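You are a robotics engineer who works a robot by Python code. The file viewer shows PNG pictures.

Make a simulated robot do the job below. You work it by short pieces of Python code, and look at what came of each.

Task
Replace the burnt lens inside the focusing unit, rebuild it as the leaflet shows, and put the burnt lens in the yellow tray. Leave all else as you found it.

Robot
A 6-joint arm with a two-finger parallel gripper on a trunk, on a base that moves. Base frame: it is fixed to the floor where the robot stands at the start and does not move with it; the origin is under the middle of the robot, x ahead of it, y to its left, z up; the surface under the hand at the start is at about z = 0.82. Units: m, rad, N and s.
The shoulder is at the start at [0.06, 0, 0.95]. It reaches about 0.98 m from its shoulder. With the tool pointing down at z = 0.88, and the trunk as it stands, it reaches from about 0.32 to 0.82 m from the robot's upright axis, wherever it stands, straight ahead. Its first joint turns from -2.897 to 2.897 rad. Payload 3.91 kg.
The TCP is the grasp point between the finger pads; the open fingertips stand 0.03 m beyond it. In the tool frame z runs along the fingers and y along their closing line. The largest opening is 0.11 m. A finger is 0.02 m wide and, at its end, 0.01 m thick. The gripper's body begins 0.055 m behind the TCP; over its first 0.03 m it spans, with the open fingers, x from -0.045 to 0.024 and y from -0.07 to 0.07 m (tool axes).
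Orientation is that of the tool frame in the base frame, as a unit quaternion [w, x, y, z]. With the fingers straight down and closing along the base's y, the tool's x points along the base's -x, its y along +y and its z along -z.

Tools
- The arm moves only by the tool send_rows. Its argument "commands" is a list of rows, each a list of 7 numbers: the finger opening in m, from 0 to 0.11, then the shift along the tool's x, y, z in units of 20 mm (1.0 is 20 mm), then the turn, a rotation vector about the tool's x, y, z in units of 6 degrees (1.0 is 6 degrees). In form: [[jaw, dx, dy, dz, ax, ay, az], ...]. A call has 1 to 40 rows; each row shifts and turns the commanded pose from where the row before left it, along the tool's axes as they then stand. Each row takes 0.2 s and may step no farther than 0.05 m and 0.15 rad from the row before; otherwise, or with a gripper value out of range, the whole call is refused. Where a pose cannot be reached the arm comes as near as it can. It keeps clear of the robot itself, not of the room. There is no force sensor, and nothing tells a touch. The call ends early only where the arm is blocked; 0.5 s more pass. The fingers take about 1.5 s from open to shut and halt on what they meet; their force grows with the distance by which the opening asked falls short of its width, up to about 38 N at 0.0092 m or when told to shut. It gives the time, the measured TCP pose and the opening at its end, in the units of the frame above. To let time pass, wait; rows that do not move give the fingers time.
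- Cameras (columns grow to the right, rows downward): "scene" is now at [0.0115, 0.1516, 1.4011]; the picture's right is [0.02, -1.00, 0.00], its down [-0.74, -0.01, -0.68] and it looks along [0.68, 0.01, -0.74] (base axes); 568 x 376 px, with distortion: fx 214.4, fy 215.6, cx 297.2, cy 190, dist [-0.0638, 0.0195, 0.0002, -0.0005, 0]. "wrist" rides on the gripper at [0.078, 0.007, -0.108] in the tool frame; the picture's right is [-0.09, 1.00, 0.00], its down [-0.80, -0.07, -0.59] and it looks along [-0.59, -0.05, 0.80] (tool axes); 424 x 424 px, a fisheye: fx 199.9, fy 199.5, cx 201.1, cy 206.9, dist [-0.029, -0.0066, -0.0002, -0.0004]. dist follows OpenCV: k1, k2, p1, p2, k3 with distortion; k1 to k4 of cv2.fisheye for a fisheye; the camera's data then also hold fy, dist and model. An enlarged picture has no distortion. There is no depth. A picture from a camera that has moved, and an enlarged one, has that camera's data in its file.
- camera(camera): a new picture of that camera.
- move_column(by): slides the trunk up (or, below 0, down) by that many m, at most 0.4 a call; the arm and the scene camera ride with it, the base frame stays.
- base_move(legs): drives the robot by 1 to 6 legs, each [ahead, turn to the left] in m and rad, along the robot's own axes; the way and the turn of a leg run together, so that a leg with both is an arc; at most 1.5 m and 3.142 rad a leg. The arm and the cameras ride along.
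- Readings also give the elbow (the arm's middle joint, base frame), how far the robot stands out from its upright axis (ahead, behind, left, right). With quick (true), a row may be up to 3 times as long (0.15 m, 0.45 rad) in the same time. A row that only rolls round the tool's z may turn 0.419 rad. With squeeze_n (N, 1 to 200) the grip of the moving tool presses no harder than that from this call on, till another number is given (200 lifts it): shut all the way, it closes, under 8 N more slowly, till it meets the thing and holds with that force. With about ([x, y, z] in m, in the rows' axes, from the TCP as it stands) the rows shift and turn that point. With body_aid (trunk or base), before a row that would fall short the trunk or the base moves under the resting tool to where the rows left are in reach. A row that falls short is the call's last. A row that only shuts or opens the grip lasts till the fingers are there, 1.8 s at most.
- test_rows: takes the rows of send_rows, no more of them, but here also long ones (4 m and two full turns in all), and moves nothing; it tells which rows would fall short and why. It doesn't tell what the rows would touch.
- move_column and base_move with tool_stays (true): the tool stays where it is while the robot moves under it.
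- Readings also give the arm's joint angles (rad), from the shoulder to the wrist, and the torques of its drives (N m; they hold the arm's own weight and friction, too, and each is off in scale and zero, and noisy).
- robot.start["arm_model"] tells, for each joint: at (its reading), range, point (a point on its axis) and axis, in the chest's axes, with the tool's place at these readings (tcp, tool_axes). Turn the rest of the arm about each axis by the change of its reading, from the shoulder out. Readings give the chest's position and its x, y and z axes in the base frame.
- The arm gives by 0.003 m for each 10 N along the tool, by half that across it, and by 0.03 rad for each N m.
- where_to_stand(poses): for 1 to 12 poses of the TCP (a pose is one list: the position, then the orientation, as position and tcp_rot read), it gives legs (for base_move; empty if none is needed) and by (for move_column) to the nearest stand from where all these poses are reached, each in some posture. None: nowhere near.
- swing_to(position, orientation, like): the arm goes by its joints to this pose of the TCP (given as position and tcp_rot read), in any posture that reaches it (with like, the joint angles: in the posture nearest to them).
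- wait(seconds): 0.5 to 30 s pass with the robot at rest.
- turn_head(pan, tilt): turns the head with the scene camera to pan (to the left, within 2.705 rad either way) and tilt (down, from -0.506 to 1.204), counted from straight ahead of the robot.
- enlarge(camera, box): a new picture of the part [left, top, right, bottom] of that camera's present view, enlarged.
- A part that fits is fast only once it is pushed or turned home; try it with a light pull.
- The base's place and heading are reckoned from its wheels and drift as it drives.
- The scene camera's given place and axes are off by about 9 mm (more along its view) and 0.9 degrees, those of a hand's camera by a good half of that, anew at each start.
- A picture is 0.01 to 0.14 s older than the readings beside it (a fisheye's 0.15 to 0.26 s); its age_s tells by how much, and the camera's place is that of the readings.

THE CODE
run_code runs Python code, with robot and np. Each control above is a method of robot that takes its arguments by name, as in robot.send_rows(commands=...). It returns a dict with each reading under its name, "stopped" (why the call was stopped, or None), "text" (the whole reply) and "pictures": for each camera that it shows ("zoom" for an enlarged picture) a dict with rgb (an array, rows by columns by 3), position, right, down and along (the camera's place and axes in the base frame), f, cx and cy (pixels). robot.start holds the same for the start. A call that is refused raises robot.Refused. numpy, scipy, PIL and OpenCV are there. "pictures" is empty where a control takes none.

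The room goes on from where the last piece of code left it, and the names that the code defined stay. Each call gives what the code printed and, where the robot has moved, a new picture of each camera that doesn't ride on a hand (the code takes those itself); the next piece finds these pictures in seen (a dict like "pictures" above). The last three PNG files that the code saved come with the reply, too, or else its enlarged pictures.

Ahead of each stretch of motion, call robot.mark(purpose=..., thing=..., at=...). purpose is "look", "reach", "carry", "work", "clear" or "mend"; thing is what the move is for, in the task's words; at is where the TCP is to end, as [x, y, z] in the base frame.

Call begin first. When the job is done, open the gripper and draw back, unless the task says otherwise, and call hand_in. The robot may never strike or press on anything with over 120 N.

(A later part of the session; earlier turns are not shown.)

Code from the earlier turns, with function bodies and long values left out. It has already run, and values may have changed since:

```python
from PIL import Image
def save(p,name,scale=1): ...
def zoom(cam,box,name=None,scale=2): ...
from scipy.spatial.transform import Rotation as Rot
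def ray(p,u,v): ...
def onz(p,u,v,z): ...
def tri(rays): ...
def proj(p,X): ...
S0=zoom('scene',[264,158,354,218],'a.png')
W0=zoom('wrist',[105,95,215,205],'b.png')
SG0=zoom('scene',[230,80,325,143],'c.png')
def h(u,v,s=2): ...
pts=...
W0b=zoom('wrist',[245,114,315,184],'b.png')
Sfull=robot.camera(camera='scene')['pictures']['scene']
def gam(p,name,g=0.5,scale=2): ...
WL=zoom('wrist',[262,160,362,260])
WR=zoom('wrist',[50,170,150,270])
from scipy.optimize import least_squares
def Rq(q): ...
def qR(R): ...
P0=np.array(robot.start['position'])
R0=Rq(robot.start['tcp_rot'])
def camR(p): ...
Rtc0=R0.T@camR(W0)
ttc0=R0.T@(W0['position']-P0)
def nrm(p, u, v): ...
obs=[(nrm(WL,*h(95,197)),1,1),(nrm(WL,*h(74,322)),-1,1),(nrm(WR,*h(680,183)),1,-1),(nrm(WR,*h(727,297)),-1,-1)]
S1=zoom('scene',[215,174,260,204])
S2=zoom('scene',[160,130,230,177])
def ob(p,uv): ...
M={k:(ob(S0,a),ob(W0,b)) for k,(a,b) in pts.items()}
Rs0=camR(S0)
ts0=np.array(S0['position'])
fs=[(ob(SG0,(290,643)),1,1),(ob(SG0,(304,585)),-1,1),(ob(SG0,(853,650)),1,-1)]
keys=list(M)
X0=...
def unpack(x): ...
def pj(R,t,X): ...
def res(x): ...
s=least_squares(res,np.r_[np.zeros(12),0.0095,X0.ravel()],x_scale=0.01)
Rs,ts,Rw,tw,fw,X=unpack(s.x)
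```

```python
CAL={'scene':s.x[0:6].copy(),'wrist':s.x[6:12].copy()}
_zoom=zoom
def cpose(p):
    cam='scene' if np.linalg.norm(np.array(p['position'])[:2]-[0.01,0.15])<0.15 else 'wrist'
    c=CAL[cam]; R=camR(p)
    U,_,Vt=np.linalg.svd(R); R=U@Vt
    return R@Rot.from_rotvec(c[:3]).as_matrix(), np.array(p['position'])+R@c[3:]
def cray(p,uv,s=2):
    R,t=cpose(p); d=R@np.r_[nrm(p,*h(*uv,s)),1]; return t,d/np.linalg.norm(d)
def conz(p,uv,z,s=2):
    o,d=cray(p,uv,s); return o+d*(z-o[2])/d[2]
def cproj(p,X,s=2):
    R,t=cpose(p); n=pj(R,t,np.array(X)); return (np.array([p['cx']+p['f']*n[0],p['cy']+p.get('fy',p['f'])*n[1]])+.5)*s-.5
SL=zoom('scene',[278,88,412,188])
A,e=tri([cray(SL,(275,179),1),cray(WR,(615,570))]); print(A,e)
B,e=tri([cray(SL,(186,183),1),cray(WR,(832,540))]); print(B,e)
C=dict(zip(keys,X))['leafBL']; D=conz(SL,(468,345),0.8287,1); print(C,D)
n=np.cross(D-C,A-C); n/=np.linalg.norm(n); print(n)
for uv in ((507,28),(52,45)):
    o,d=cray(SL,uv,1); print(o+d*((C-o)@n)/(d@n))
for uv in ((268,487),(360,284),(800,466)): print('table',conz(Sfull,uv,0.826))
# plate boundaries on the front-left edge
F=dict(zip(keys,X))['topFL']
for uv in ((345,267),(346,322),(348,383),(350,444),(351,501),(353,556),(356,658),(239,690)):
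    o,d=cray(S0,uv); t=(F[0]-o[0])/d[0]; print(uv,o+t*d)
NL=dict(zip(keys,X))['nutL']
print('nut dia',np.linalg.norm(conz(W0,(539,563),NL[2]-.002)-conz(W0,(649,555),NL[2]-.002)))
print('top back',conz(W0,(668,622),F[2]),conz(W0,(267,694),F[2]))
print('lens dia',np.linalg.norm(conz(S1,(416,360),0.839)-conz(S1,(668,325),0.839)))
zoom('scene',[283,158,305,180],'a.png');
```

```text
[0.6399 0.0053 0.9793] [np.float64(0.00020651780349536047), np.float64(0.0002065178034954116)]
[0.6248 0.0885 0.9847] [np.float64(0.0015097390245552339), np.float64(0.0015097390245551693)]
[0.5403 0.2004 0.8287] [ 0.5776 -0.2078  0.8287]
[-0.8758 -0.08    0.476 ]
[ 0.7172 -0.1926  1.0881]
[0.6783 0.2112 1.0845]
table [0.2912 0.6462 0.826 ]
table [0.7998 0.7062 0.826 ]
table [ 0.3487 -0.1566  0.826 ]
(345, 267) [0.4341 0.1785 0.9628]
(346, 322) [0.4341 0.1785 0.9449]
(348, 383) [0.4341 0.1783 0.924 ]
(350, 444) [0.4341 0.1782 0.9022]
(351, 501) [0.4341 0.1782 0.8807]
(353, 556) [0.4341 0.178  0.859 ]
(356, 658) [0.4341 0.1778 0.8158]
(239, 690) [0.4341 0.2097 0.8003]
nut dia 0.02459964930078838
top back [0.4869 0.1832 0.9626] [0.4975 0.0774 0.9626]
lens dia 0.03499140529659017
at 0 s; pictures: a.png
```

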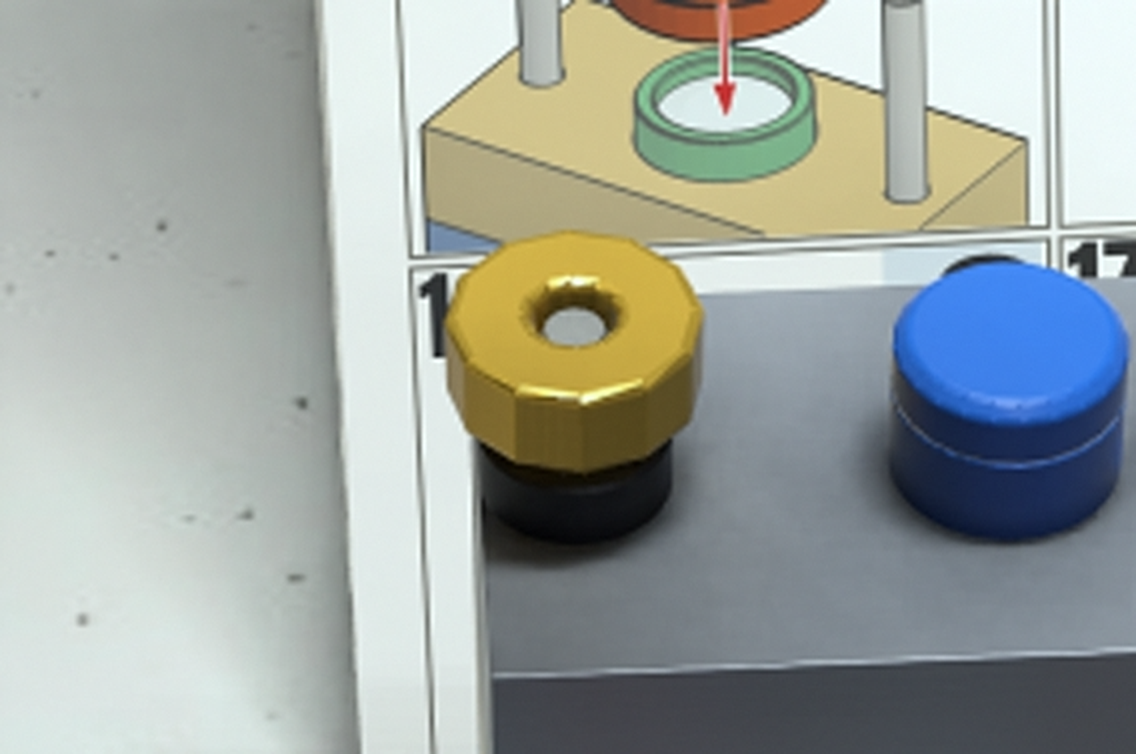

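```python
RD=np.diag([-1.,1,-1])
def Ryaw(deg): return Rot.from_euler('z',deg,degrees=True).as_matrix()@RD
class St: pass
st=St(); st.P=np.array([0.4311,0.2072,1.1498]); st.yaw=0.; st.jaw=0.11; st.log=[]; st.last=robot.start
def yaw_of(r,near):
    R=Rq(r['tcp_rot']); y=np.degrees(np.arctan2(-R[0,1],R[1,1])); return y+360*round((near-y)/360)
def report(r):
    R=Rq(r['tcp_rot']); 
    print('t',r['t'],'cmd',st.P,round(st.yaw,1),'| err mm',np.round((np.array(r['position'])-st.P)*1000,1),'yaw err',round(yaw_of(r,st.yaw)-st.yaw,2),'tilt',np.round(np.degrees(R[:2,2]),2),'open',r['opening'],'stopped',r['stopped'])
    print('   q',r['joint angles'],'tau',r['joint torques'],'chest',r['chest position'])
def mkrows(samples):
    P=st.P.copy(); y=st.yaw; rows=[]
    for (p,yy,j) in samples:
        d=Ryaw(y).T@(np.array(p)-P)/0.02
        d[np.abs(d)<1e-9]=0
        rows.append([float(j),*map(float,d),0.,0.,float(-(yy-y)/6)]); P=np.array(p,float); y=yy
    return rows
def send(samples,quiet=False,**kw):
    r=None
    for i in range(0,len(samples),40):
        ch=samples[i:i+40]
        r=robot.send_rows(commands=mkrows(ch),**kw)
        st.P=np.array(ch[-1][0],float); st.yaw=ch[-1][1]; st.jaw=ch[-1][2]; st.last=r
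        st.log.append((st.P.copy(),st.yaw,st.jaw,{k:v for k,v in r.items() if k!='pictures'}))
        if not quiet: report(r)
        if r['stopped']: print(r['text']); raise RuntimeError('stopped')
    return r
def line(p=None,yaw=None,jaw=None,v=0.04,w=8.4,n=None,frm=None):
    P,Y,J=frm if frm else (st.P,st.yaw,st.jaw)
    p=P if p is None else np.array(p,float); yaw=Y if yaw is None else yaw; jaw=J if jaw is None else jaw
    need=max(np.linalg.norm(p-P)/v,abs(yaw-Y)/w,1e-6)
    if n is None:
        n=int(np.ceil(need+ (2 if need>3 else 0)))
    if n>=5:
        wts=np.ones(n); wts[0]=wts[-1]=1/3; wts[1]=wts[-2]=2/3
    else: wts=np.ones(n)
    s=np.cumsum(wts)/wts.sum()
    return [(P+(p-P)*a,Y+(yaw-Y)*a,J+(jaw-J)*a) for a in s]
NL=np.array([0.4608,0.1714,0.9863]); NR=np.array([0.4681,0.086,0.9863])
tgt=NL+[0,0,0.055]
sm=line(tgt,-130,0.042)
print(robot.test_rows(commands=mkrows(sm))['text'])
robot.mark(purpose='reach',thing='left thumb nut',at=list(map(float,NL+[0,0,0.021])))
r=send(sm)
print(r['pictures'].keys())
W1f=robot.camera(camera='wrist')['pictures']['wrist']; save(W1f,'a.png',2)
W1=zoom('wrist',[120,80,290,250],'b.png')
S3=zoom('scene',[264,125,354,185],'c.png')
```

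```text
every row is in reach
t 4.6 cmd [0.4608 0.1714 1.0413] -130.0 | err mm [-1.  -0.5  0.4] yaw err 0.05 tilt [0. 0.] open 0.0421 stopped None
   q [-0.401, 0.094, 0.0, 1.847, 0.002, 1.199, 2.669] tau [-2.27, -10.9, -0.86, -8.7, 0.03, -0.05, 0.13] chest [0.0001, 0.0006, 0.9494]
dict_keys([])
at 5 s; pictures: scene, a.png, b.png, c.png
```

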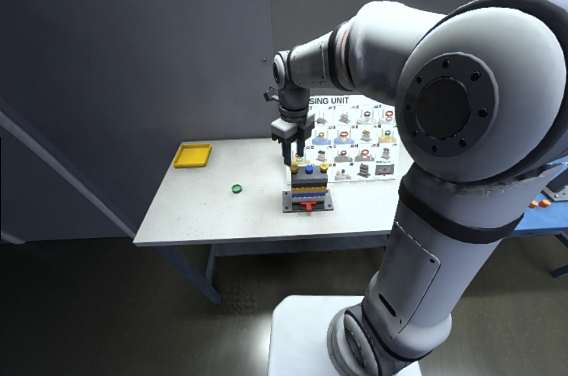

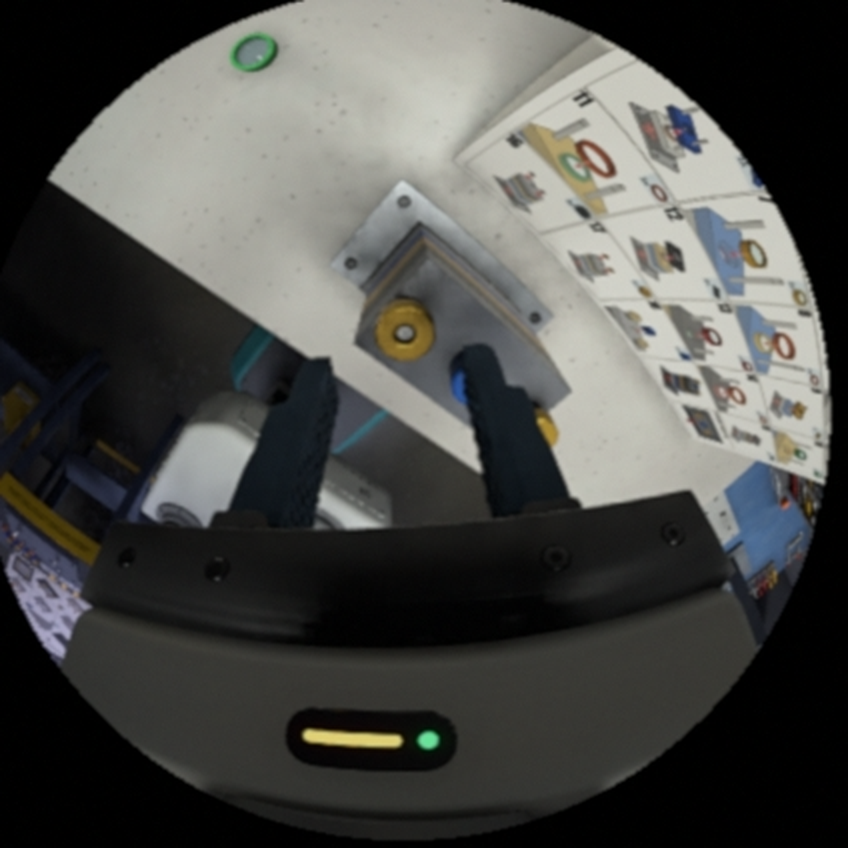

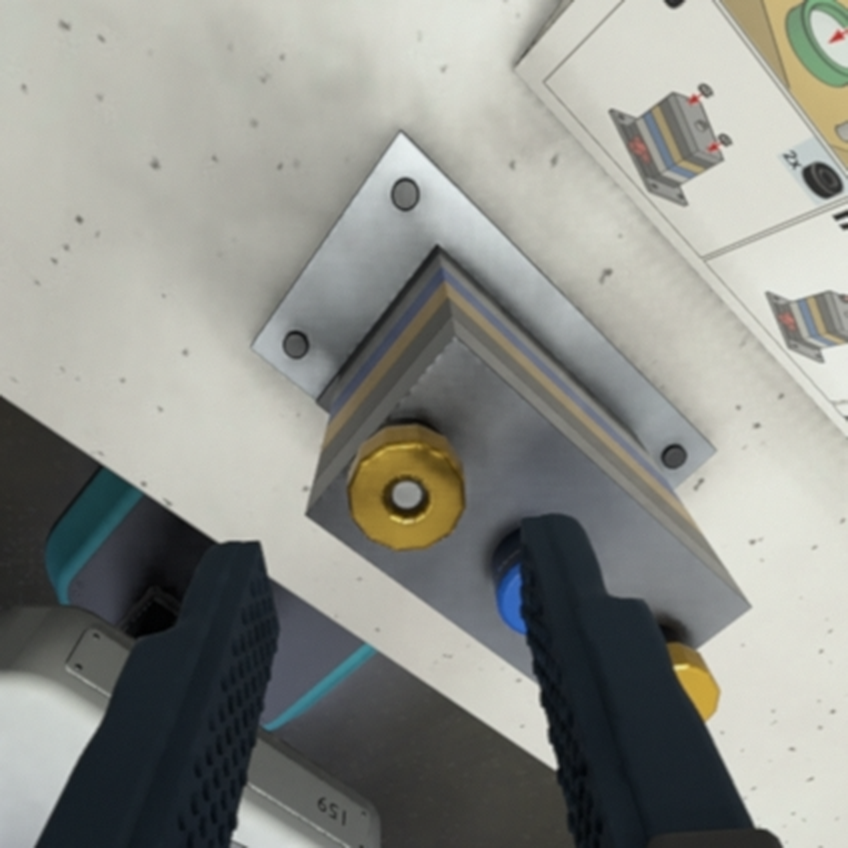

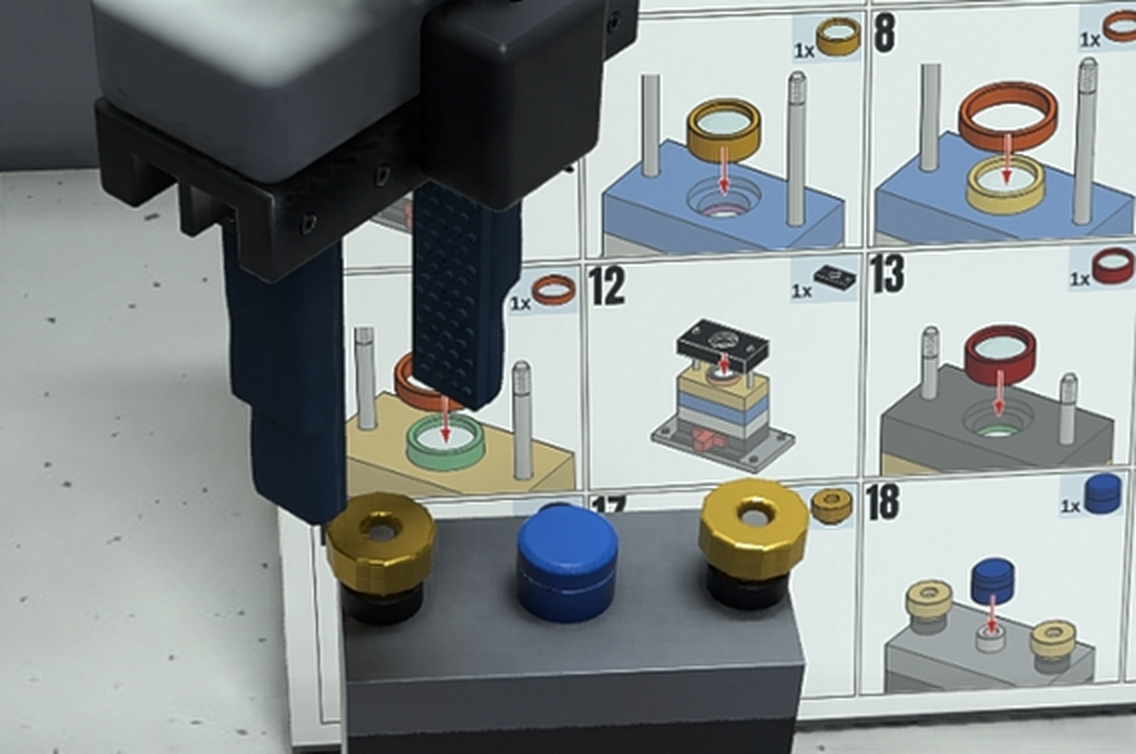

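```python
r=st.last
print('mount now',Rq(r['tcp_rot']).T@(W1['position']-np.array(r['position'])), ttc0)
print(Rq(r['tcp_rot']).T@camR(W1))
print(S3['position'],S3['along'],S0['position'],S0['along'])
W1l=zoom('wrist',[100,5,160,65],'a.png')
W1n=zoom('wrist',[165,130,240,205],'b.png')
W1s=zoom('wrist',[235,65,335,165],'c.png')
rr=robot.camera(camera='wrist'); print({k:v for k,v in rr.items() if k not in('pictures',)})
```

```text
mount now [ 0.0765  0.0078 -0.1071] [ 0.077   0.0063 -0.1069]
[[-0.0882 -0.8017 -0.5911]
 [ 0.9961 -0.0714 -0.0519]
 [-0.0006 -0.5935  0.8049]]
[0.0115 0.1516 1.4011] [ 0.6769  0.0116 -0.736 ] [0.0115 0.1516 1.4011] [ 0.6769  0.0116 -0.736 ]
{'stopped': None, 'text': 'taken', 'taken': ''}
at 5 s; pictures: a.png, b.png, c.png
```

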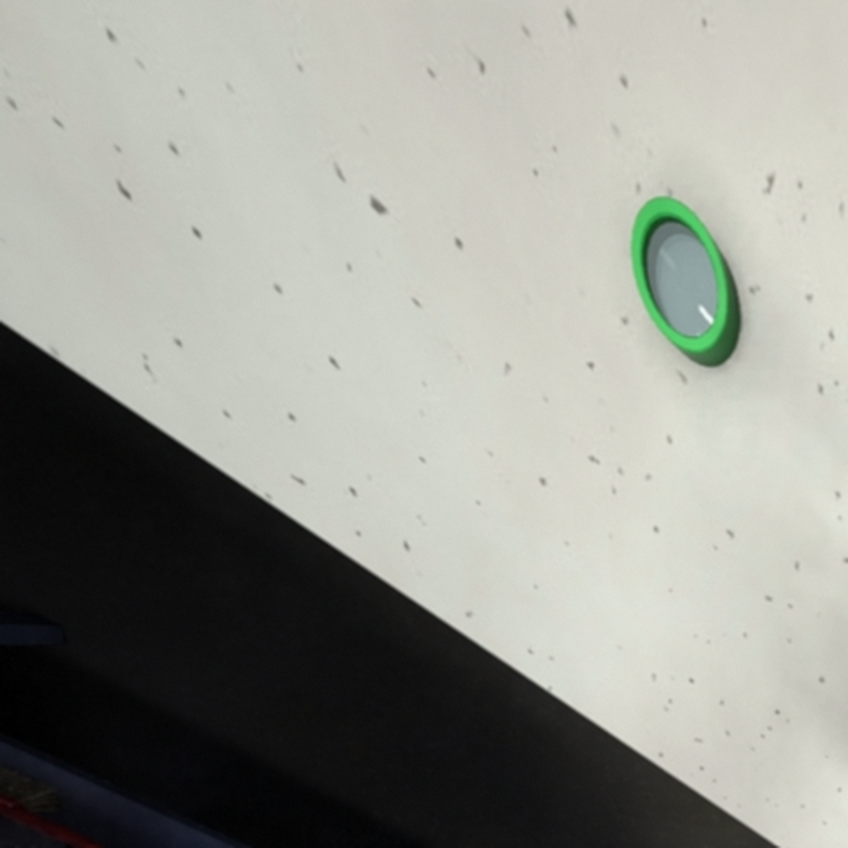

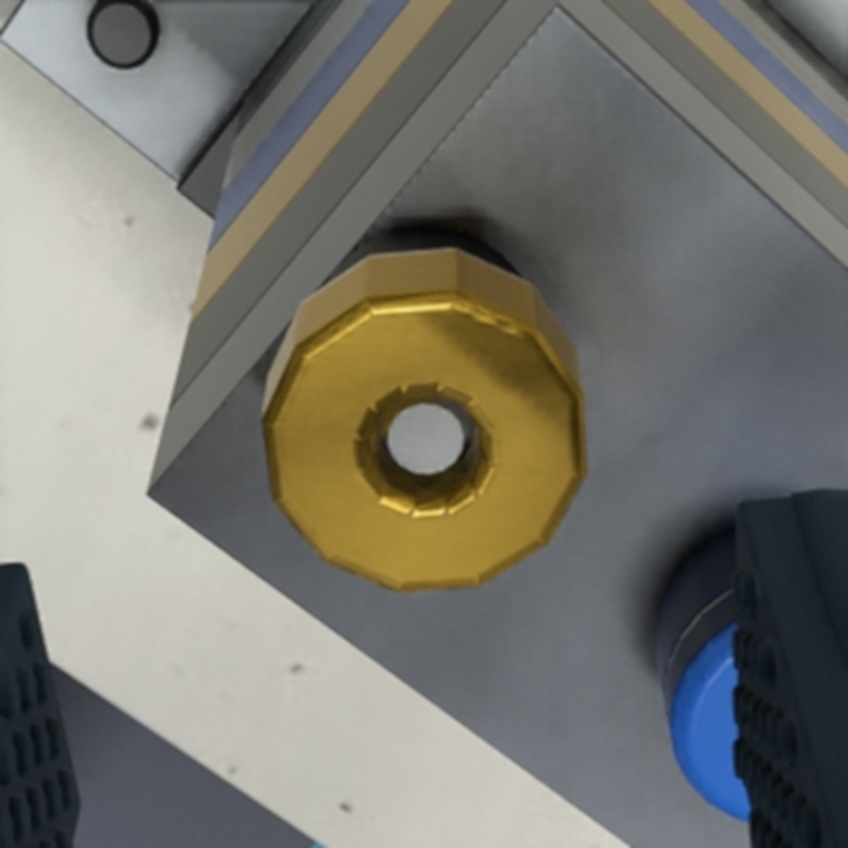

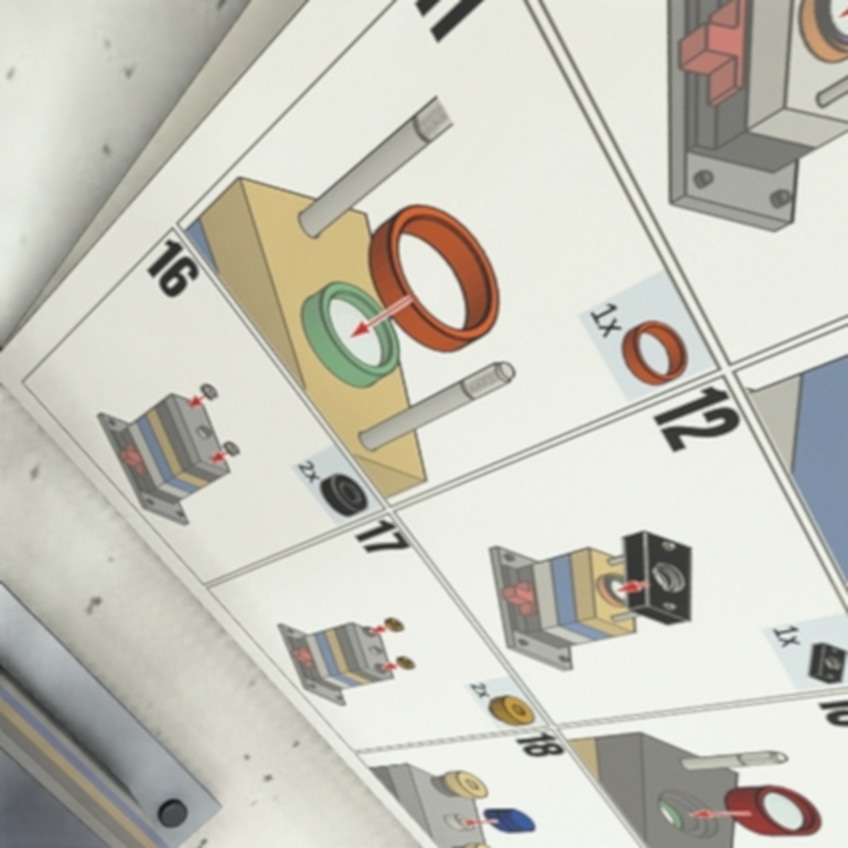

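```python
TTC=np.array([0.0775,0.007,-0.1075]); RTC=Rot.from_matrix([Rtc0,Rq(r['tcp_rot']).T@camR(W1)]).mean().as_matrix()
VIEW={}   # id -> (R,P) prior of the TCP
OBS=[]; FOBS=[]
def addview(i,p,Pcmd,yaw,r,free=True):
    Rc=Ryaw(yaw); Rr=Rq(r['tcp_rot']); Rk=camR(p)@RTC.T
    Rm=Rot.from_matrix([Rc,Rr,Rk] if free else [Rr,Rk]).mean().as_matrix()
    Pk=np.array(p['position'])-Rm@TTC
    Pm=np.mean([Pcmd,r['position'],Pk] if free else [r['position'],Pk],axis=0)
    VIEW[i]=(Rm,Pm); print('view',i,'cam-cmd',np.round((Pk-Pcmd)*1000,1),'read-cmd',np.round((np.array(r['position'])-Pcmd)*1000,1))
def addobs(i,p,d,sig=1.5):
    for k,uv in d.items(): OBS.append((i,k,ob(p,uv),max(sig/2/p['f'],0.0005)))
def addf(i,vi,p,uv,sx,sy,op,sig=0.002): FOBS.append((i,vi,ob(p,uv),sx,sy,op,sig))
addview(0,W0,np.array([0.4311,0.2072,1.1498]),0,robot.start); addview(1,W1,st.P,st.yaw,st.last)
addobs('s',S0,{k:a for k,(a,b) in pts.items()}); addobs(0,W0,{k:b for k,(a,b) in pts.items()})
addobs('s',S0,{'bBR':(823,391)}); addobs(0,W0,{'topBL':(668,622)})
addobs('s',S1,{'lens':(542,343)},3); addobs(0,W0b,{'lens':(366,493)},2); addobs(1,W1l,{'lens':(680,274)},3)
addobs(1,W1,{'bFL':(252,346),'bBL':(401,130),'bBR':(716,449),'boltFL':(295,345),'boltBL':(404,195),'topBR':(751,606)})
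addobs(0,W0,{'topBR':(267,694)},3)
addobs(1,W1n,{'nutL':(425,450),'topFL':(148,493),'topBL':(558,6)},3)
OBS=[o for o in OBS if o[1]!='leafBL']
for p,uv,sx,sy in ((WL,(95,197),1,1),(WL,(74,322),-1,1),(WR,(680,183),1,-1),(WR,(727,297),-1,-1)): addf(0,0,p,uv,sx,sy,0.11,0.003)
for uv,sx,sy in (((290,643),1,1),((304,585),-1,1),((853,650),1,-1)): addf('s',0,SG0,uv,sx,sy,0.11,0.0012)
addf(1,1,W1n,(738,503),1,1,0.042,0.003); addf(1,1,W1n,(24,564),1,-1,0.042,0.003); addf(1,1,W1n,(80,803),-1,-1,0.042,0.004)
addf('s',1,S3,(413,376),1,1,0.042,0.001); addf('s',1,S3,(473,409),-1,1,0.042,0.001)
LEVEL=[('nutL','nutR'),('topFL','topFR'),('topFL','topBL'),('topFL','topBR'),('bFL','bFR'),('bFL','bBL'),('bFL','bBR'),('boltFL','boltFR'),('boltFL','boltBL')]
PT={}; SOL={}
def BA(show=True):
    names=sorted({o[1] for o in OBS}); vids=sorted(VIEW)
    def unp(x):
        Rs=Rs0@Rot.from_rotvec(x[0:3]).as_matrix(); ts=ts0+Rs0@x[3:6]
        Rw=RTC@Rot.from_rotvec(x[6:9]).as_matrix(); tw=TTC+RTC@x[9:12]
        T={};C={'s':(Rs,ts)}
        for n,i in enumerate(vids):
            d=x[14+6*n:20+6*n]; R=Rot.from_rotvec(d[:3]).as_matrix()@VIEW[i][0]; P=VIEW[i][1]+d[3:]
            T[i]=(R,P); C[i]=(R@Rw,P+R@tw)
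        return Rw,tw,T,C,dict(zip(names,x[14+6*len(vids):].reshape(-1,3)))
    def res(x):
        Rw,tw,T,C,D=unp(x); o=[]
        o+=list(x[0:3]/0.012)+list(x[3:6]/[0.007,0.007,0.02])+list(x[6:9]/0.007)+list(x[9:12]/[0.004,0.004,0.012])+[(x[12]-0.0095)/0.001,x[13]/0.0007]
        o+=list((x[14:14+6*len(vids)].reshape(-1,6)/[.0015,.0015,.0015,.0004,.0004,.0004]).ravel())
        for i,k,n,sg in OBS: o+=list((pj(*C[i],D[k])-n)/sg)
        for i,vi,n,sx,sy,op,sg in FOBS: o+=list((pj(*C[i],T[vi][1]+T[vi][0]@np.array([sx*x[12],sy*(op/2+x[13]),0.03]))-n)/sg)
        for a,b in LEVEL:
            if a in D and b in D: o.append((D[a][2]-D[b][2])/0.0003)
        return np.array(o)
    x0=np.r_[CAL['scene'],CAL['wrist'],0.0092,0,np.zeros(6*len(vids)),np.zeros(3*len(names))]
    _,_,T,C,_=unp(x0); X0=[]
    for k in names:
        if k in PT: X0.append(PT[k]); continue
        X0.append(tri([(C[i][1],(lambda d:d/np.linalg.norm(d))(C[i][0]@np.r_[n,1])) for i,kk,n,sg in OBS if kk==k])[0])
    x0[14+6*len(vids):]=np.ravel(X0)
    s=least_squares(res,x0,x_scale=0.005,loss='soft_l1',f_scale=2)
    Rw,tw,T,C,D=unp(s.x); PT.update(D); SOL.update(Rw=Rw,tw=tw,T=T,C=C,x=s.x)
    CAL['scene']=s.x[:6].copy(); CAL['wrist']=s.x[6:12].copy()
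    cov=np.sqrt(np.diag(np.linalg.inv(s.jac.T@s.jac)))
    if show:
        print('cost',s.cost,len(s.fun)-len(s.x),s.x[:14],'tw',tw,'sd',cov[:14])
        for n,k in enumerate(names): print(k,D[k],np.round(cov[14+6*len(vids)+3*n:][:3]*1000,1))
        for n,i in enumerate(vids): print('view',i,np.round(s.x[14+6*n:20+6*n]*1000,1))
        f=s.fun[14+6*len(vids):]
        for j,o in enumerate(OBS):
            if np.abs(f[2*j:2*j+2]).max()>2: print('big',o[:2],f[2*j:2*j+2])
        print('fing',np.round(f[2*len(OBS):2*len(OBS)+2*len(FOBS)],1))
BA()
```

```text
view 0 cam-cmd [ 0.  -0.7 -1. ] read-cmd [-0.5 -0.1 -0.4]
view 1 cam-cmd [-1.  -1.7 -0. ] read-cmd [-1.  -0.5  0.4]
cost 25.94390663865105 62 [-0.0085 -0.001  -0.0081 -0.0008  0.0135 -0.0121  0.0088 -0.0027  0.001   0.0011 -0.0034  0.0143  0.0093  0.0016] tw [ 0.0717  0.0076 -0.094 ] sd [0.0044 0.0032 0.0029 0.0021 0.0028 0.0033 0.0023 0.0026 0.0027 0.0004 0.0004 0.0012 0.0002 0.0004]
bBL [0.505  0.2147 0.8272] [0.7 0.6 1.7]
bBR [0.5197 0.045  0.8272] [0.9 1.1 1.7]
bFL [0.4156 0.207  0.8272] [0.6 0.6 1.7]
bFR [0.4305 0.0379 0.8271] [0.8 1.  1.7]
boltBL [0.4931 0.2009 0.8318] [0.6 0.6 1.7]
boltFL [0.4294 0.1955 0.8317] [0.6 0.5 1.7]
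boltFR [0.4413 0.0515 0.8317] [0.8 1.  1.7]
cap [0.466  0.1266 0.9764] [0.8 0.6 1.1]
lens [0.5144 0.3831 0.8305] [1.2 1.5 2.4]
nutL [0.4628 0.1705 0.9825] [0.4 0.4 0.7]
nutR [0.4701 0.0828 0.9825] [0.7 0.8 0.8]
topBL [0.4897 0.1825 0.9587] [0.5 0.4 0.9]
topBR [0.4993 0.0746 0.9589] [0.7 1.  0.9]
topFL [0.4345 0.1778 0.9589] [0.4 0.4 0.8]
topFR [0.444  0.0705 0.9588] [0.7 0.8 0.9]
view 0 [-0.3 -0.2 -0.3  0.3 -0.   0.3]
view 1 [ 0.2 -0.1  0.4 -0.3  0.  -0.3]
fing [ 0.2  0.1  0.5 -0.3 -0.3 -1.2 -0.8  0.7 -0.3 -1.   0.   1.2  1.   0.1 -1.8  0.4  2.5 -0.5  1.2 -1.  -0.1 -0.8  0.5 -0.3]
at 5 s; pictures: none, as the robot has not moved
```

```python
off=np.array([-0.0005,-0.0006,-0.0002]); st.P=st.P+off
for i in VIEW: VIEW[i]=(VIEW[i][0],VIEW[i][1]+off/3)
BA(False); NL=PT['nutL'].copy(); NR=PT['nutR'].copy(); print(NL,NR)
def grip(j): return [(st.P.copy(),st.yaw,j)]
def roll(y1,frm=None,w=22):
    return line(None,y1,None,w=w,frm=frm)
def chain(*steps):
    out=[]; cur=(st.P,st.yaw,st.jaw)
    for kw in steps:
        if 'hold' in kw: seg=[cur]*kw['hold']
        elif list(kw)==['jaw']: seg=[(cur[0],cur[1],kw['jaw'])]
        else: seg=line(frm=cur,**kw)
        out+=seg; cur=seg[-1]
    return out
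G=np.array([NL[0],NL[1],1.002])
robot.mark(purpose='reach',thing='left thumb nut',at=G.tolist())
send(chain(dict(p=G,jaw=0.034,n=5),dict(hold=1),dict(jaw=0.0)))
Wg=zoom('wrist',[150,140,255,245],'a.png')
Sg=zoom('scene',[272,145,332,185],'b.png')
```

```text
[0.4626 0.1703 0.9824] [0.4699 0.0826 0.9825]
t 6.8 cmd [0.4626 0.1703 1.002 ] -130.0 | err mm [ 0.4 -0.9  0.4] yaw err 0.05 tilt [0.1  0.05] open 0.0247 stopped None
   q [-0.4, 0.131, 0.0, 1.911, 0.0, 1.094, 2.669] tau [-2.17, -11.37, -0.78, -8.25, 0.62, 0.27, -0.02] chest [0.0002, 0.0006, 0.9495]
at 7 s; pictures: scene, a.png, b.png
```

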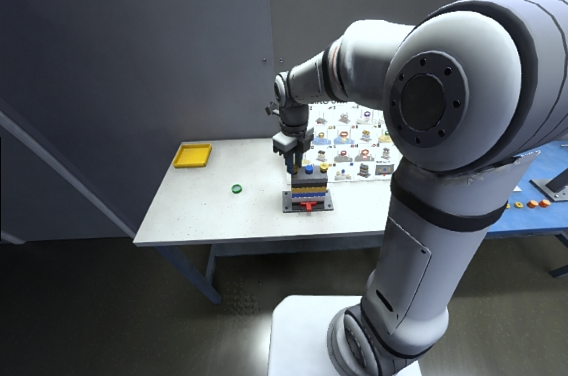

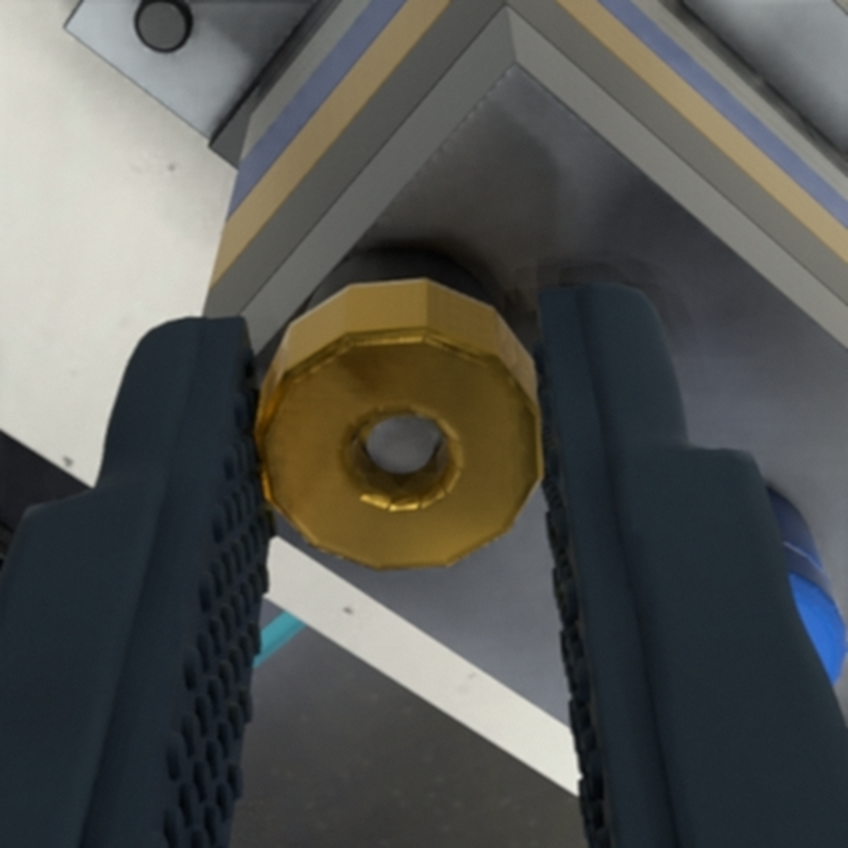

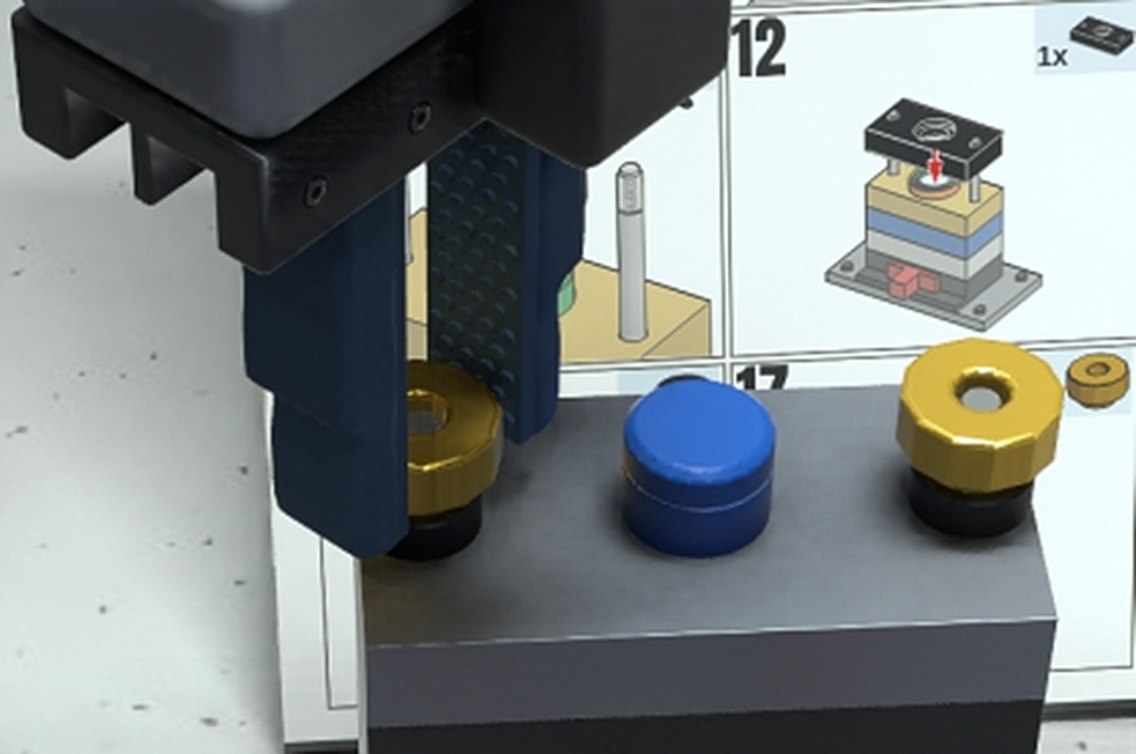

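```python
def tray_(p,uv,s=2):  # ray in the tool frame
    d=SOL['Rw']@np.r_[nrm(p,*h(*uv,s)),1]; return SOL['tw'],d/np.linalg.norm(d)
def tonz(p,uv,z,s=2):
    o,d=tray_(p,uv,s); return o+d*(z-o[2])/d[2]
def tproj(p,X,s=2):
    n=pj(SOL['Rw'],SOL['tw'],np.array(X)); return (np.array([p['cx']+p['f']*n[0],p['cy']+p['f']*n[1]])+.5)*s-.5
zt=1.002-NL[2]
c=tonz(Wg,(403,460),zt); print('nut in tool',c, [tonz(Wg,uv,zt+.0005) for uv in ((256,440),(542,452),(388,335),(420,569))])
print('fingers',tonz(Wg,(244,317),.03),tonz(Wg,(539,290),.03))
addview(2,Wg,st.P,st.yaw,st.last,free=False)
addobs(2,Wg,{'nutL':(403,460),'topBL':(515,66),'bFL':(66,27),'boltFL':(163,24)},3)
if np.hypot(c[0],c[1])<0.0015:
    robot.mark(purpose='work',thing='left thumb nut',at=st.P.tolist())
    send(roll(20))
    Wg2=zoom('wrist',[150,140,255,245],'a.png'); Wg2w=zoom('wrist',[120,80,290,250],'c.png')
    Sg2=zoom('scene',[272,145,332,185],'b.png')
```

```text
nut in tool [-0.0008  0.0001  0.0196] [array([ 0.0021, -0.0128,  0.0201]), array([-0.0014,  0.0125,  0.0201]), array([ 0.0115, -0.    ,  0.0201]), array([-0.0134,  0.0005,  0.0201])]
fingers [ 0.0093 -0.0137  0.03  ] [0.0096 0.0134 0.03  ]
view 2 cam-cmd [0.6 0.2 1.3] read-cmd [ 0.4 -0.9  0.4]
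t 9.0 cmd [0.4626 0.1703 1.002 ] 20.0 | err mm [ 0.2 -1.2  0.9] yaw err -0.08 tilt [-0.15  0.21] open 0.0247 stopped None
   q [-0.398, 0.134, 0.0, 1.906, 0.002, 1.105, 0.051] tau [-1.6, -11.28, -0.6, -8.39, 0.11, -0.13, 0.11] chest [0.0, 0.0006, 0.9495]
at 9 s; pictures: scene, a.png, c.png, b.png
```

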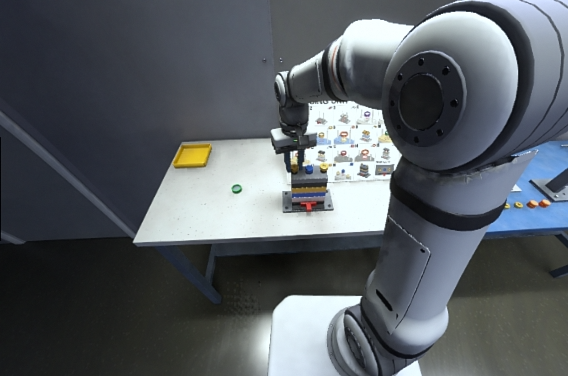

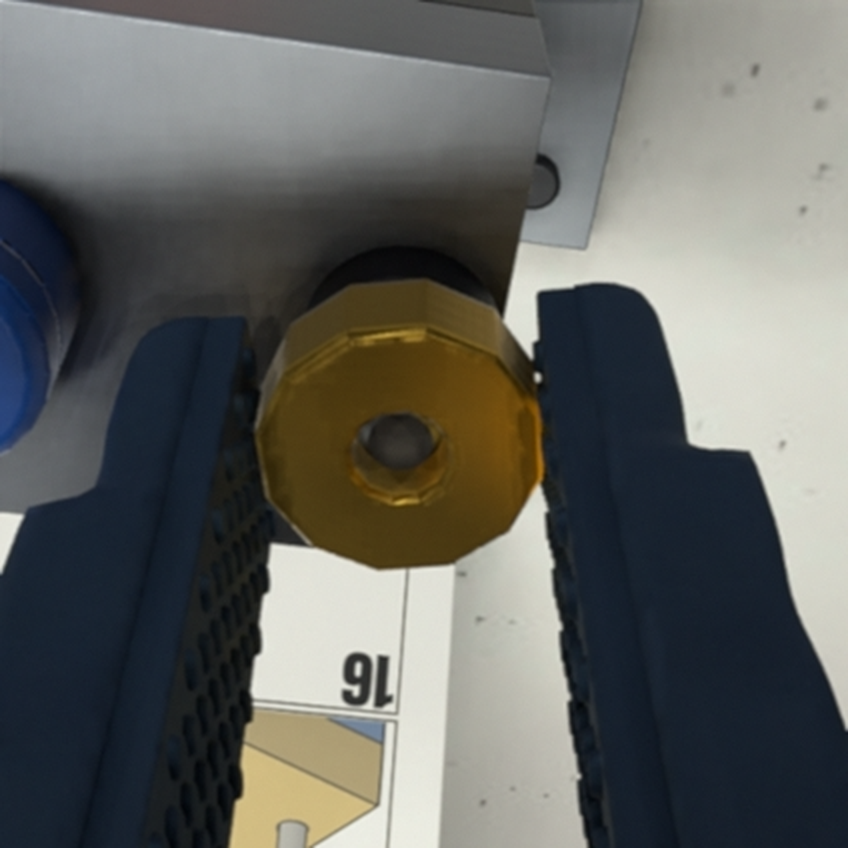

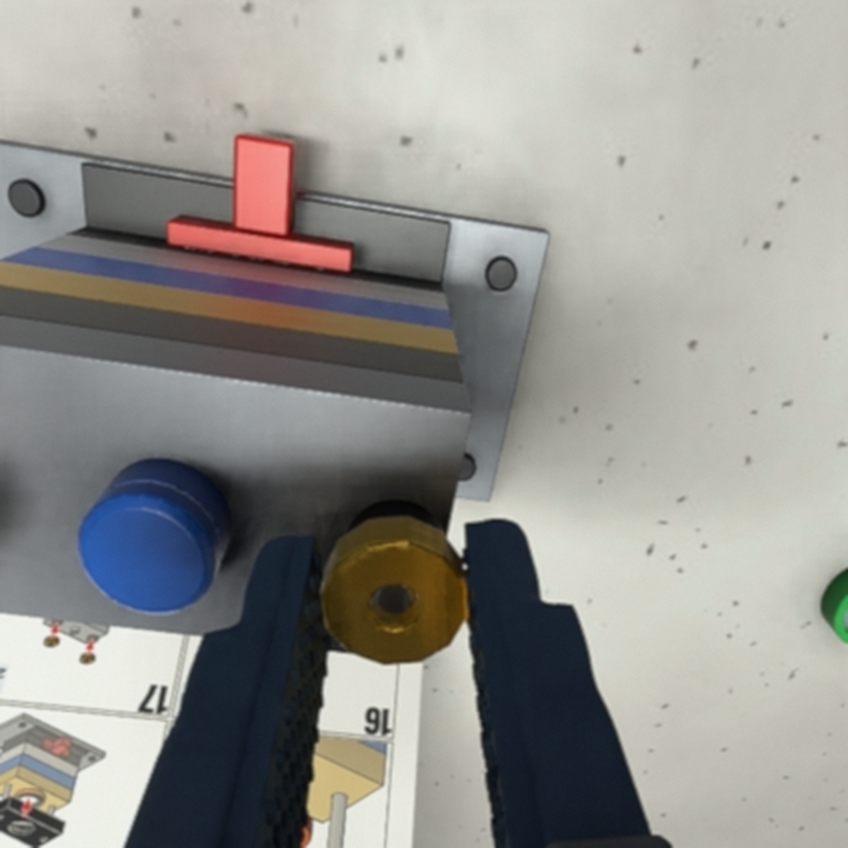

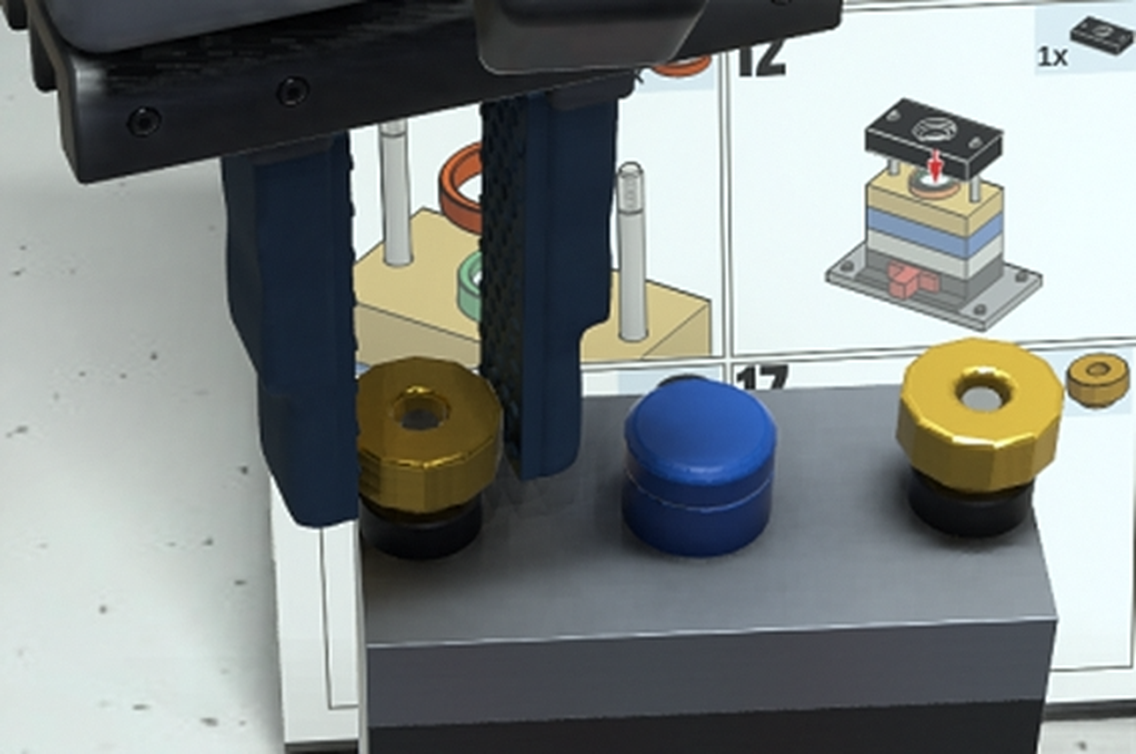

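```python
addview(3,Wg2,st.P,st.yaw,st.last,free=False)
addobs(3,Wg2,{'topFL':(551,76),'bBL':(587,248)},3)
addobs(3,Wg2w,{'bFL':(548,231),'boltFL':(501,274),'boltFR':(25,199),'cap':(148,553)},2)
print(Sg['cx'],Sg['cy'],Sg['f'],Sg['position'],Sg2['position'])
send(chain(dict(p=st.P+[0,0,0.003],n=1),dict(yaw=170,w=22)))
Wg3=zoom('wrist',[150,140,255,245],'a.png'); Wg3w=zoom('wrist',[120,80,290,250],'c.png')
Sg3=zoom('scene',[272,145,332,185],'b.png')
```

```text
view 3 cam-cmd [ 0.7 -1.   0.4] read-cmd [ 0.2 -1.2  0.9]
238.3 423.3 2017.3 [0.0117 0.1514 1.4012] [0.0115 0.1515 1.4012]
t 11.3 cmd [0.4626 0.1703 1.005 ] 170.0 | err mm [ 0.7 -0.6 -2.3] yaw err 0.13 tilt [ 0.22 -0.13] open 0.0247 stopped None
   q [-0.401, 0.131, 0.0, 1.908, -0.003, 1.1, -2.564] tau [-3.05, -12.83, -0.92, -10.69, 0.6, -0.63, 0.09] chest [0.0002, 0.0005, 0.9495]
at 11 s; pictures: scene, a.png, c.png, b.png
```

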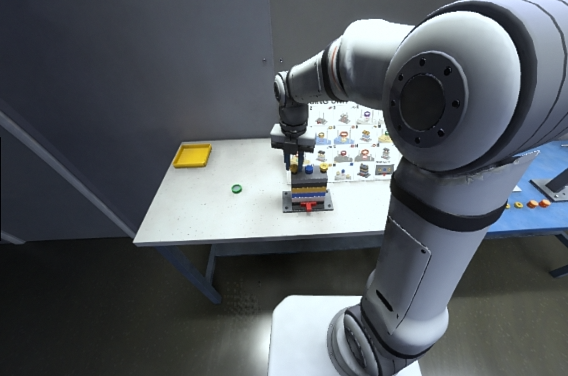

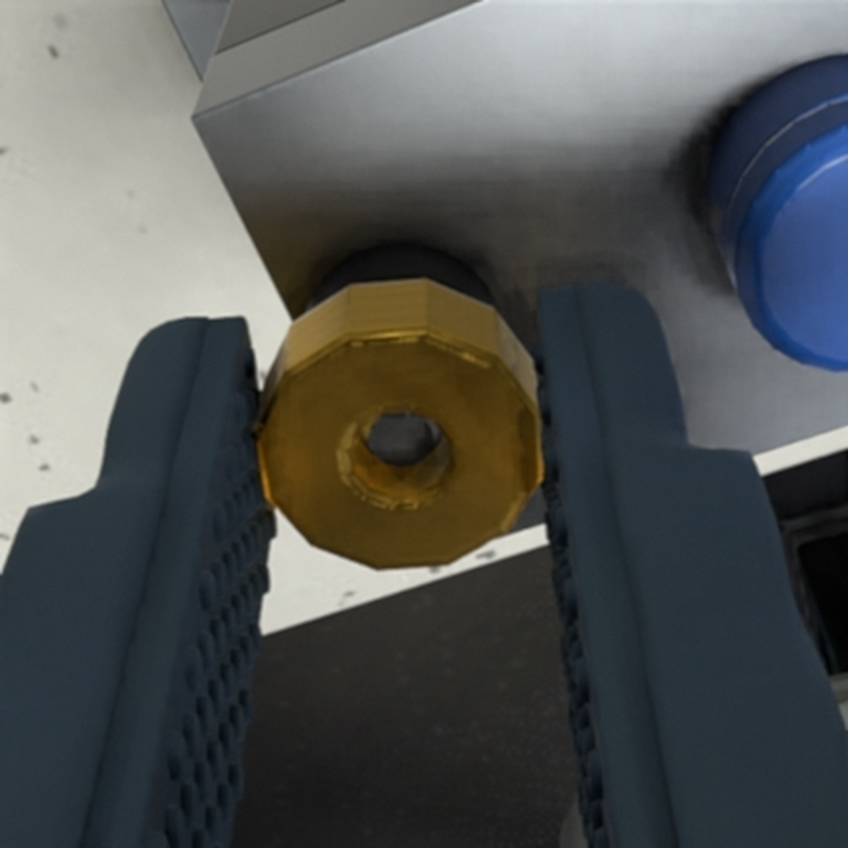

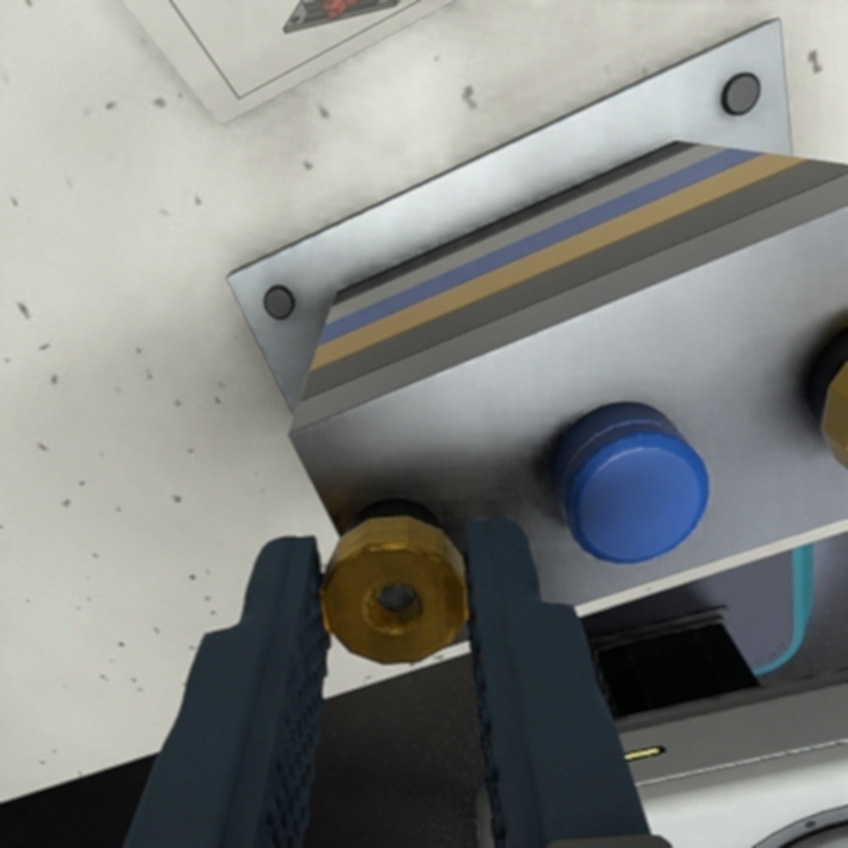

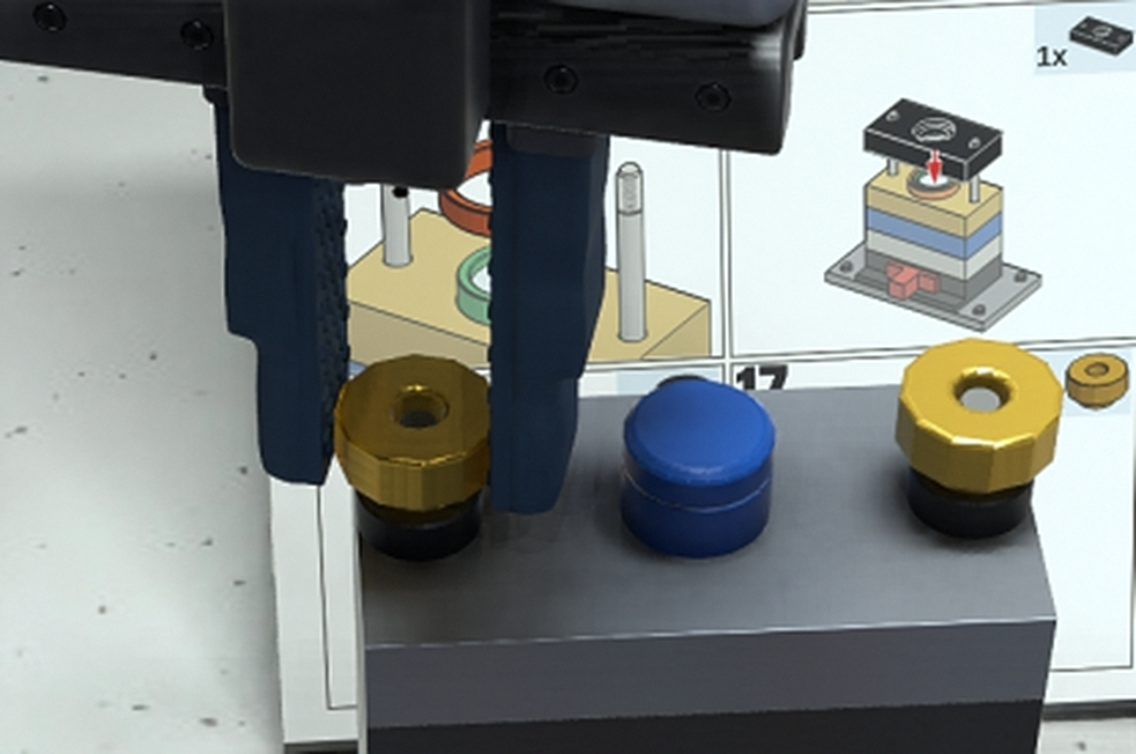

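```python
addview(4,Wg3,st.P,st.yaw,st.last,free=False)
addobs(4,Wg3,{'topBL':(193,119)},3)
addobs(4,Wg3w,{'bBL':(228,277),'boltBL':(279,303),'bBR':(779,21),'cap':(635,497)},2)
BA(); NL=PT['nutL'].copy(); NR=PT['nutR'].copy()
PITCH=0.00135
turned={'L':300.}
def unstroke(key,xy,z0,y0,y1,pull=0.002):
    zc=z0+PITCH*turned[key]/360
    ze=zc+PITCH*(y1-y0)/360+pull
    r=send(chain(dict(p=[*xy,zc],n=1),dict(jaw=0.033),dict(yaw=y0,w=23.5),dict(jaw=0.0),dict(p=[*xy,ze],n=1),dict(yaw=y1,w=23.5)))
    turned[key]+=y1-y0
    print('turned',turned[key],'z read',r['position'][2])
    return r
def nutpic(box=[272,145,332,185],name='b.png'): return zoom('scene',box,name)
robot.mark(purpose='work',thing='left thumb nut',at=[float(NL[0]),float(NL[1]),1.006])
r=unstroke('L',NL[:2],1.002,-130,187)
Sg4=nutpic(); Wg4=zoom('wrist',[150,140,255,245],'a.png')
```

```text
view 4 cam-cmd [ 2.1 -0.9 -2.5] read-cmd [ 0.7 -0.6 -2.3]
cost 71.29629831134513 92 [-0.0075 -0.0045 -0.0113  0.0022  0.014  -0.012   0.0093 -0.0035  0.0022  0.0013 -0.0033  0.0143  0.0093  0.0016] tw [ 0.0716  0.0078 -0.094 ] sd [0.0042 0.003  0.003  0.0021 0.0027 0.0028 0.0021 0.0024 0.0027 0.0004 0.0003 0.001  0.0002 0.0004]
bBL [0.5043 0.2145 0.828 ] [0.5 0.5 1.3]
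bBR [0.5206 0.0449 0.8277] [0.8 0.8 1.3]
bFL [0.4151 0.2062 0.8278] [0.4 0.4 1.3]
bFR [0.4307 0.0374 0.8278] [0.7 0.8 1.3]
boltBL [0.4927 0.2004 0.8324] [0.5 0.4 1.3]
boltFL [0.429  0.1948 0.8323] [0.4 0.4 1.2]
boltFR [0.4419 0.051  0.8322] [0.7 0.7 1.3]
cap [0.4683 0.1254 0.9744] [0.4 0.4 0.6]
lens [0.5143 0.383  0.8299] [1.2 1.2 2.1]
nutL [0.4628 0.1698 0.9827] [0.3 0.3 0.5]
nutR [0.4703 0.0823 0.9828] [0.6 0.6 0.6]
topBL [0.4897 0.182  0.959 ] [0.3 0.3 0.6]
topBR [0.4993 0.0742 0.9591] [0.6 0.8 0.7]
topFL [0.4345 0.177  0.9591] [0.3 0.3 0.6]
topFR [0.4442 0.0699 0.959 ] [0.6 0.6 0.6]
view 0 [-0.9 -0.1  2.5  0.6 -0.4  0.4]
view 1 [ 0.1  0.8  2.3 -0.2 -0.3 -0.1]
view 2 [-0.4 -0.9  0.1  0.2  0.6 -0.3]
view 3 [ 0.  -0.1 -3.1 -0.1  0.4 -0. ]
view 4 [-0.6 -0.3 -2.4 -0.3 -0.2  0.1]
big (0, 'cap') [0.319  3.9948]
big (3, 'bBL') [-3.3003 -0.2287]
big (3, 'bFL') [0.6217 2.4573]
big (3, 'boltFR') [ 0.0757 -4.9373]
big (4, 'bBL') [-1.1088 -2.494 ]
big (4, 'bBR') [1.2551 3.0916]
fing [-0.1 -0.2  0.3 -0.5 -0.5 -1.1 -1.   0.8 -0.5 -1.3 -0.2  1.   0.6 -0.2 -2.   0.3  2.2 -0.5  1.  -1.  -0.1 -0.7  0.3 -0.1]
t 19.8 cmd [0.4628 0.1698 1.0063] 187.0 | err mm [ 0.5 -0.2 -1. ] yaw err 0.11 tilt [0. 0.] open 0.0234 stopped None
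   q [-0.4, 0.129, 0.0, 1.906, 0.0, 1.107, -2.864] tau [-1.46, -13.03, -0.8, -10.83, 0.2, -0.53, 0.12] chest [0.0002, 0.0007, 0.9494]
turned 617.0 z read 1.0053
at 20 s; pictures: scene, b.png, a.png
```

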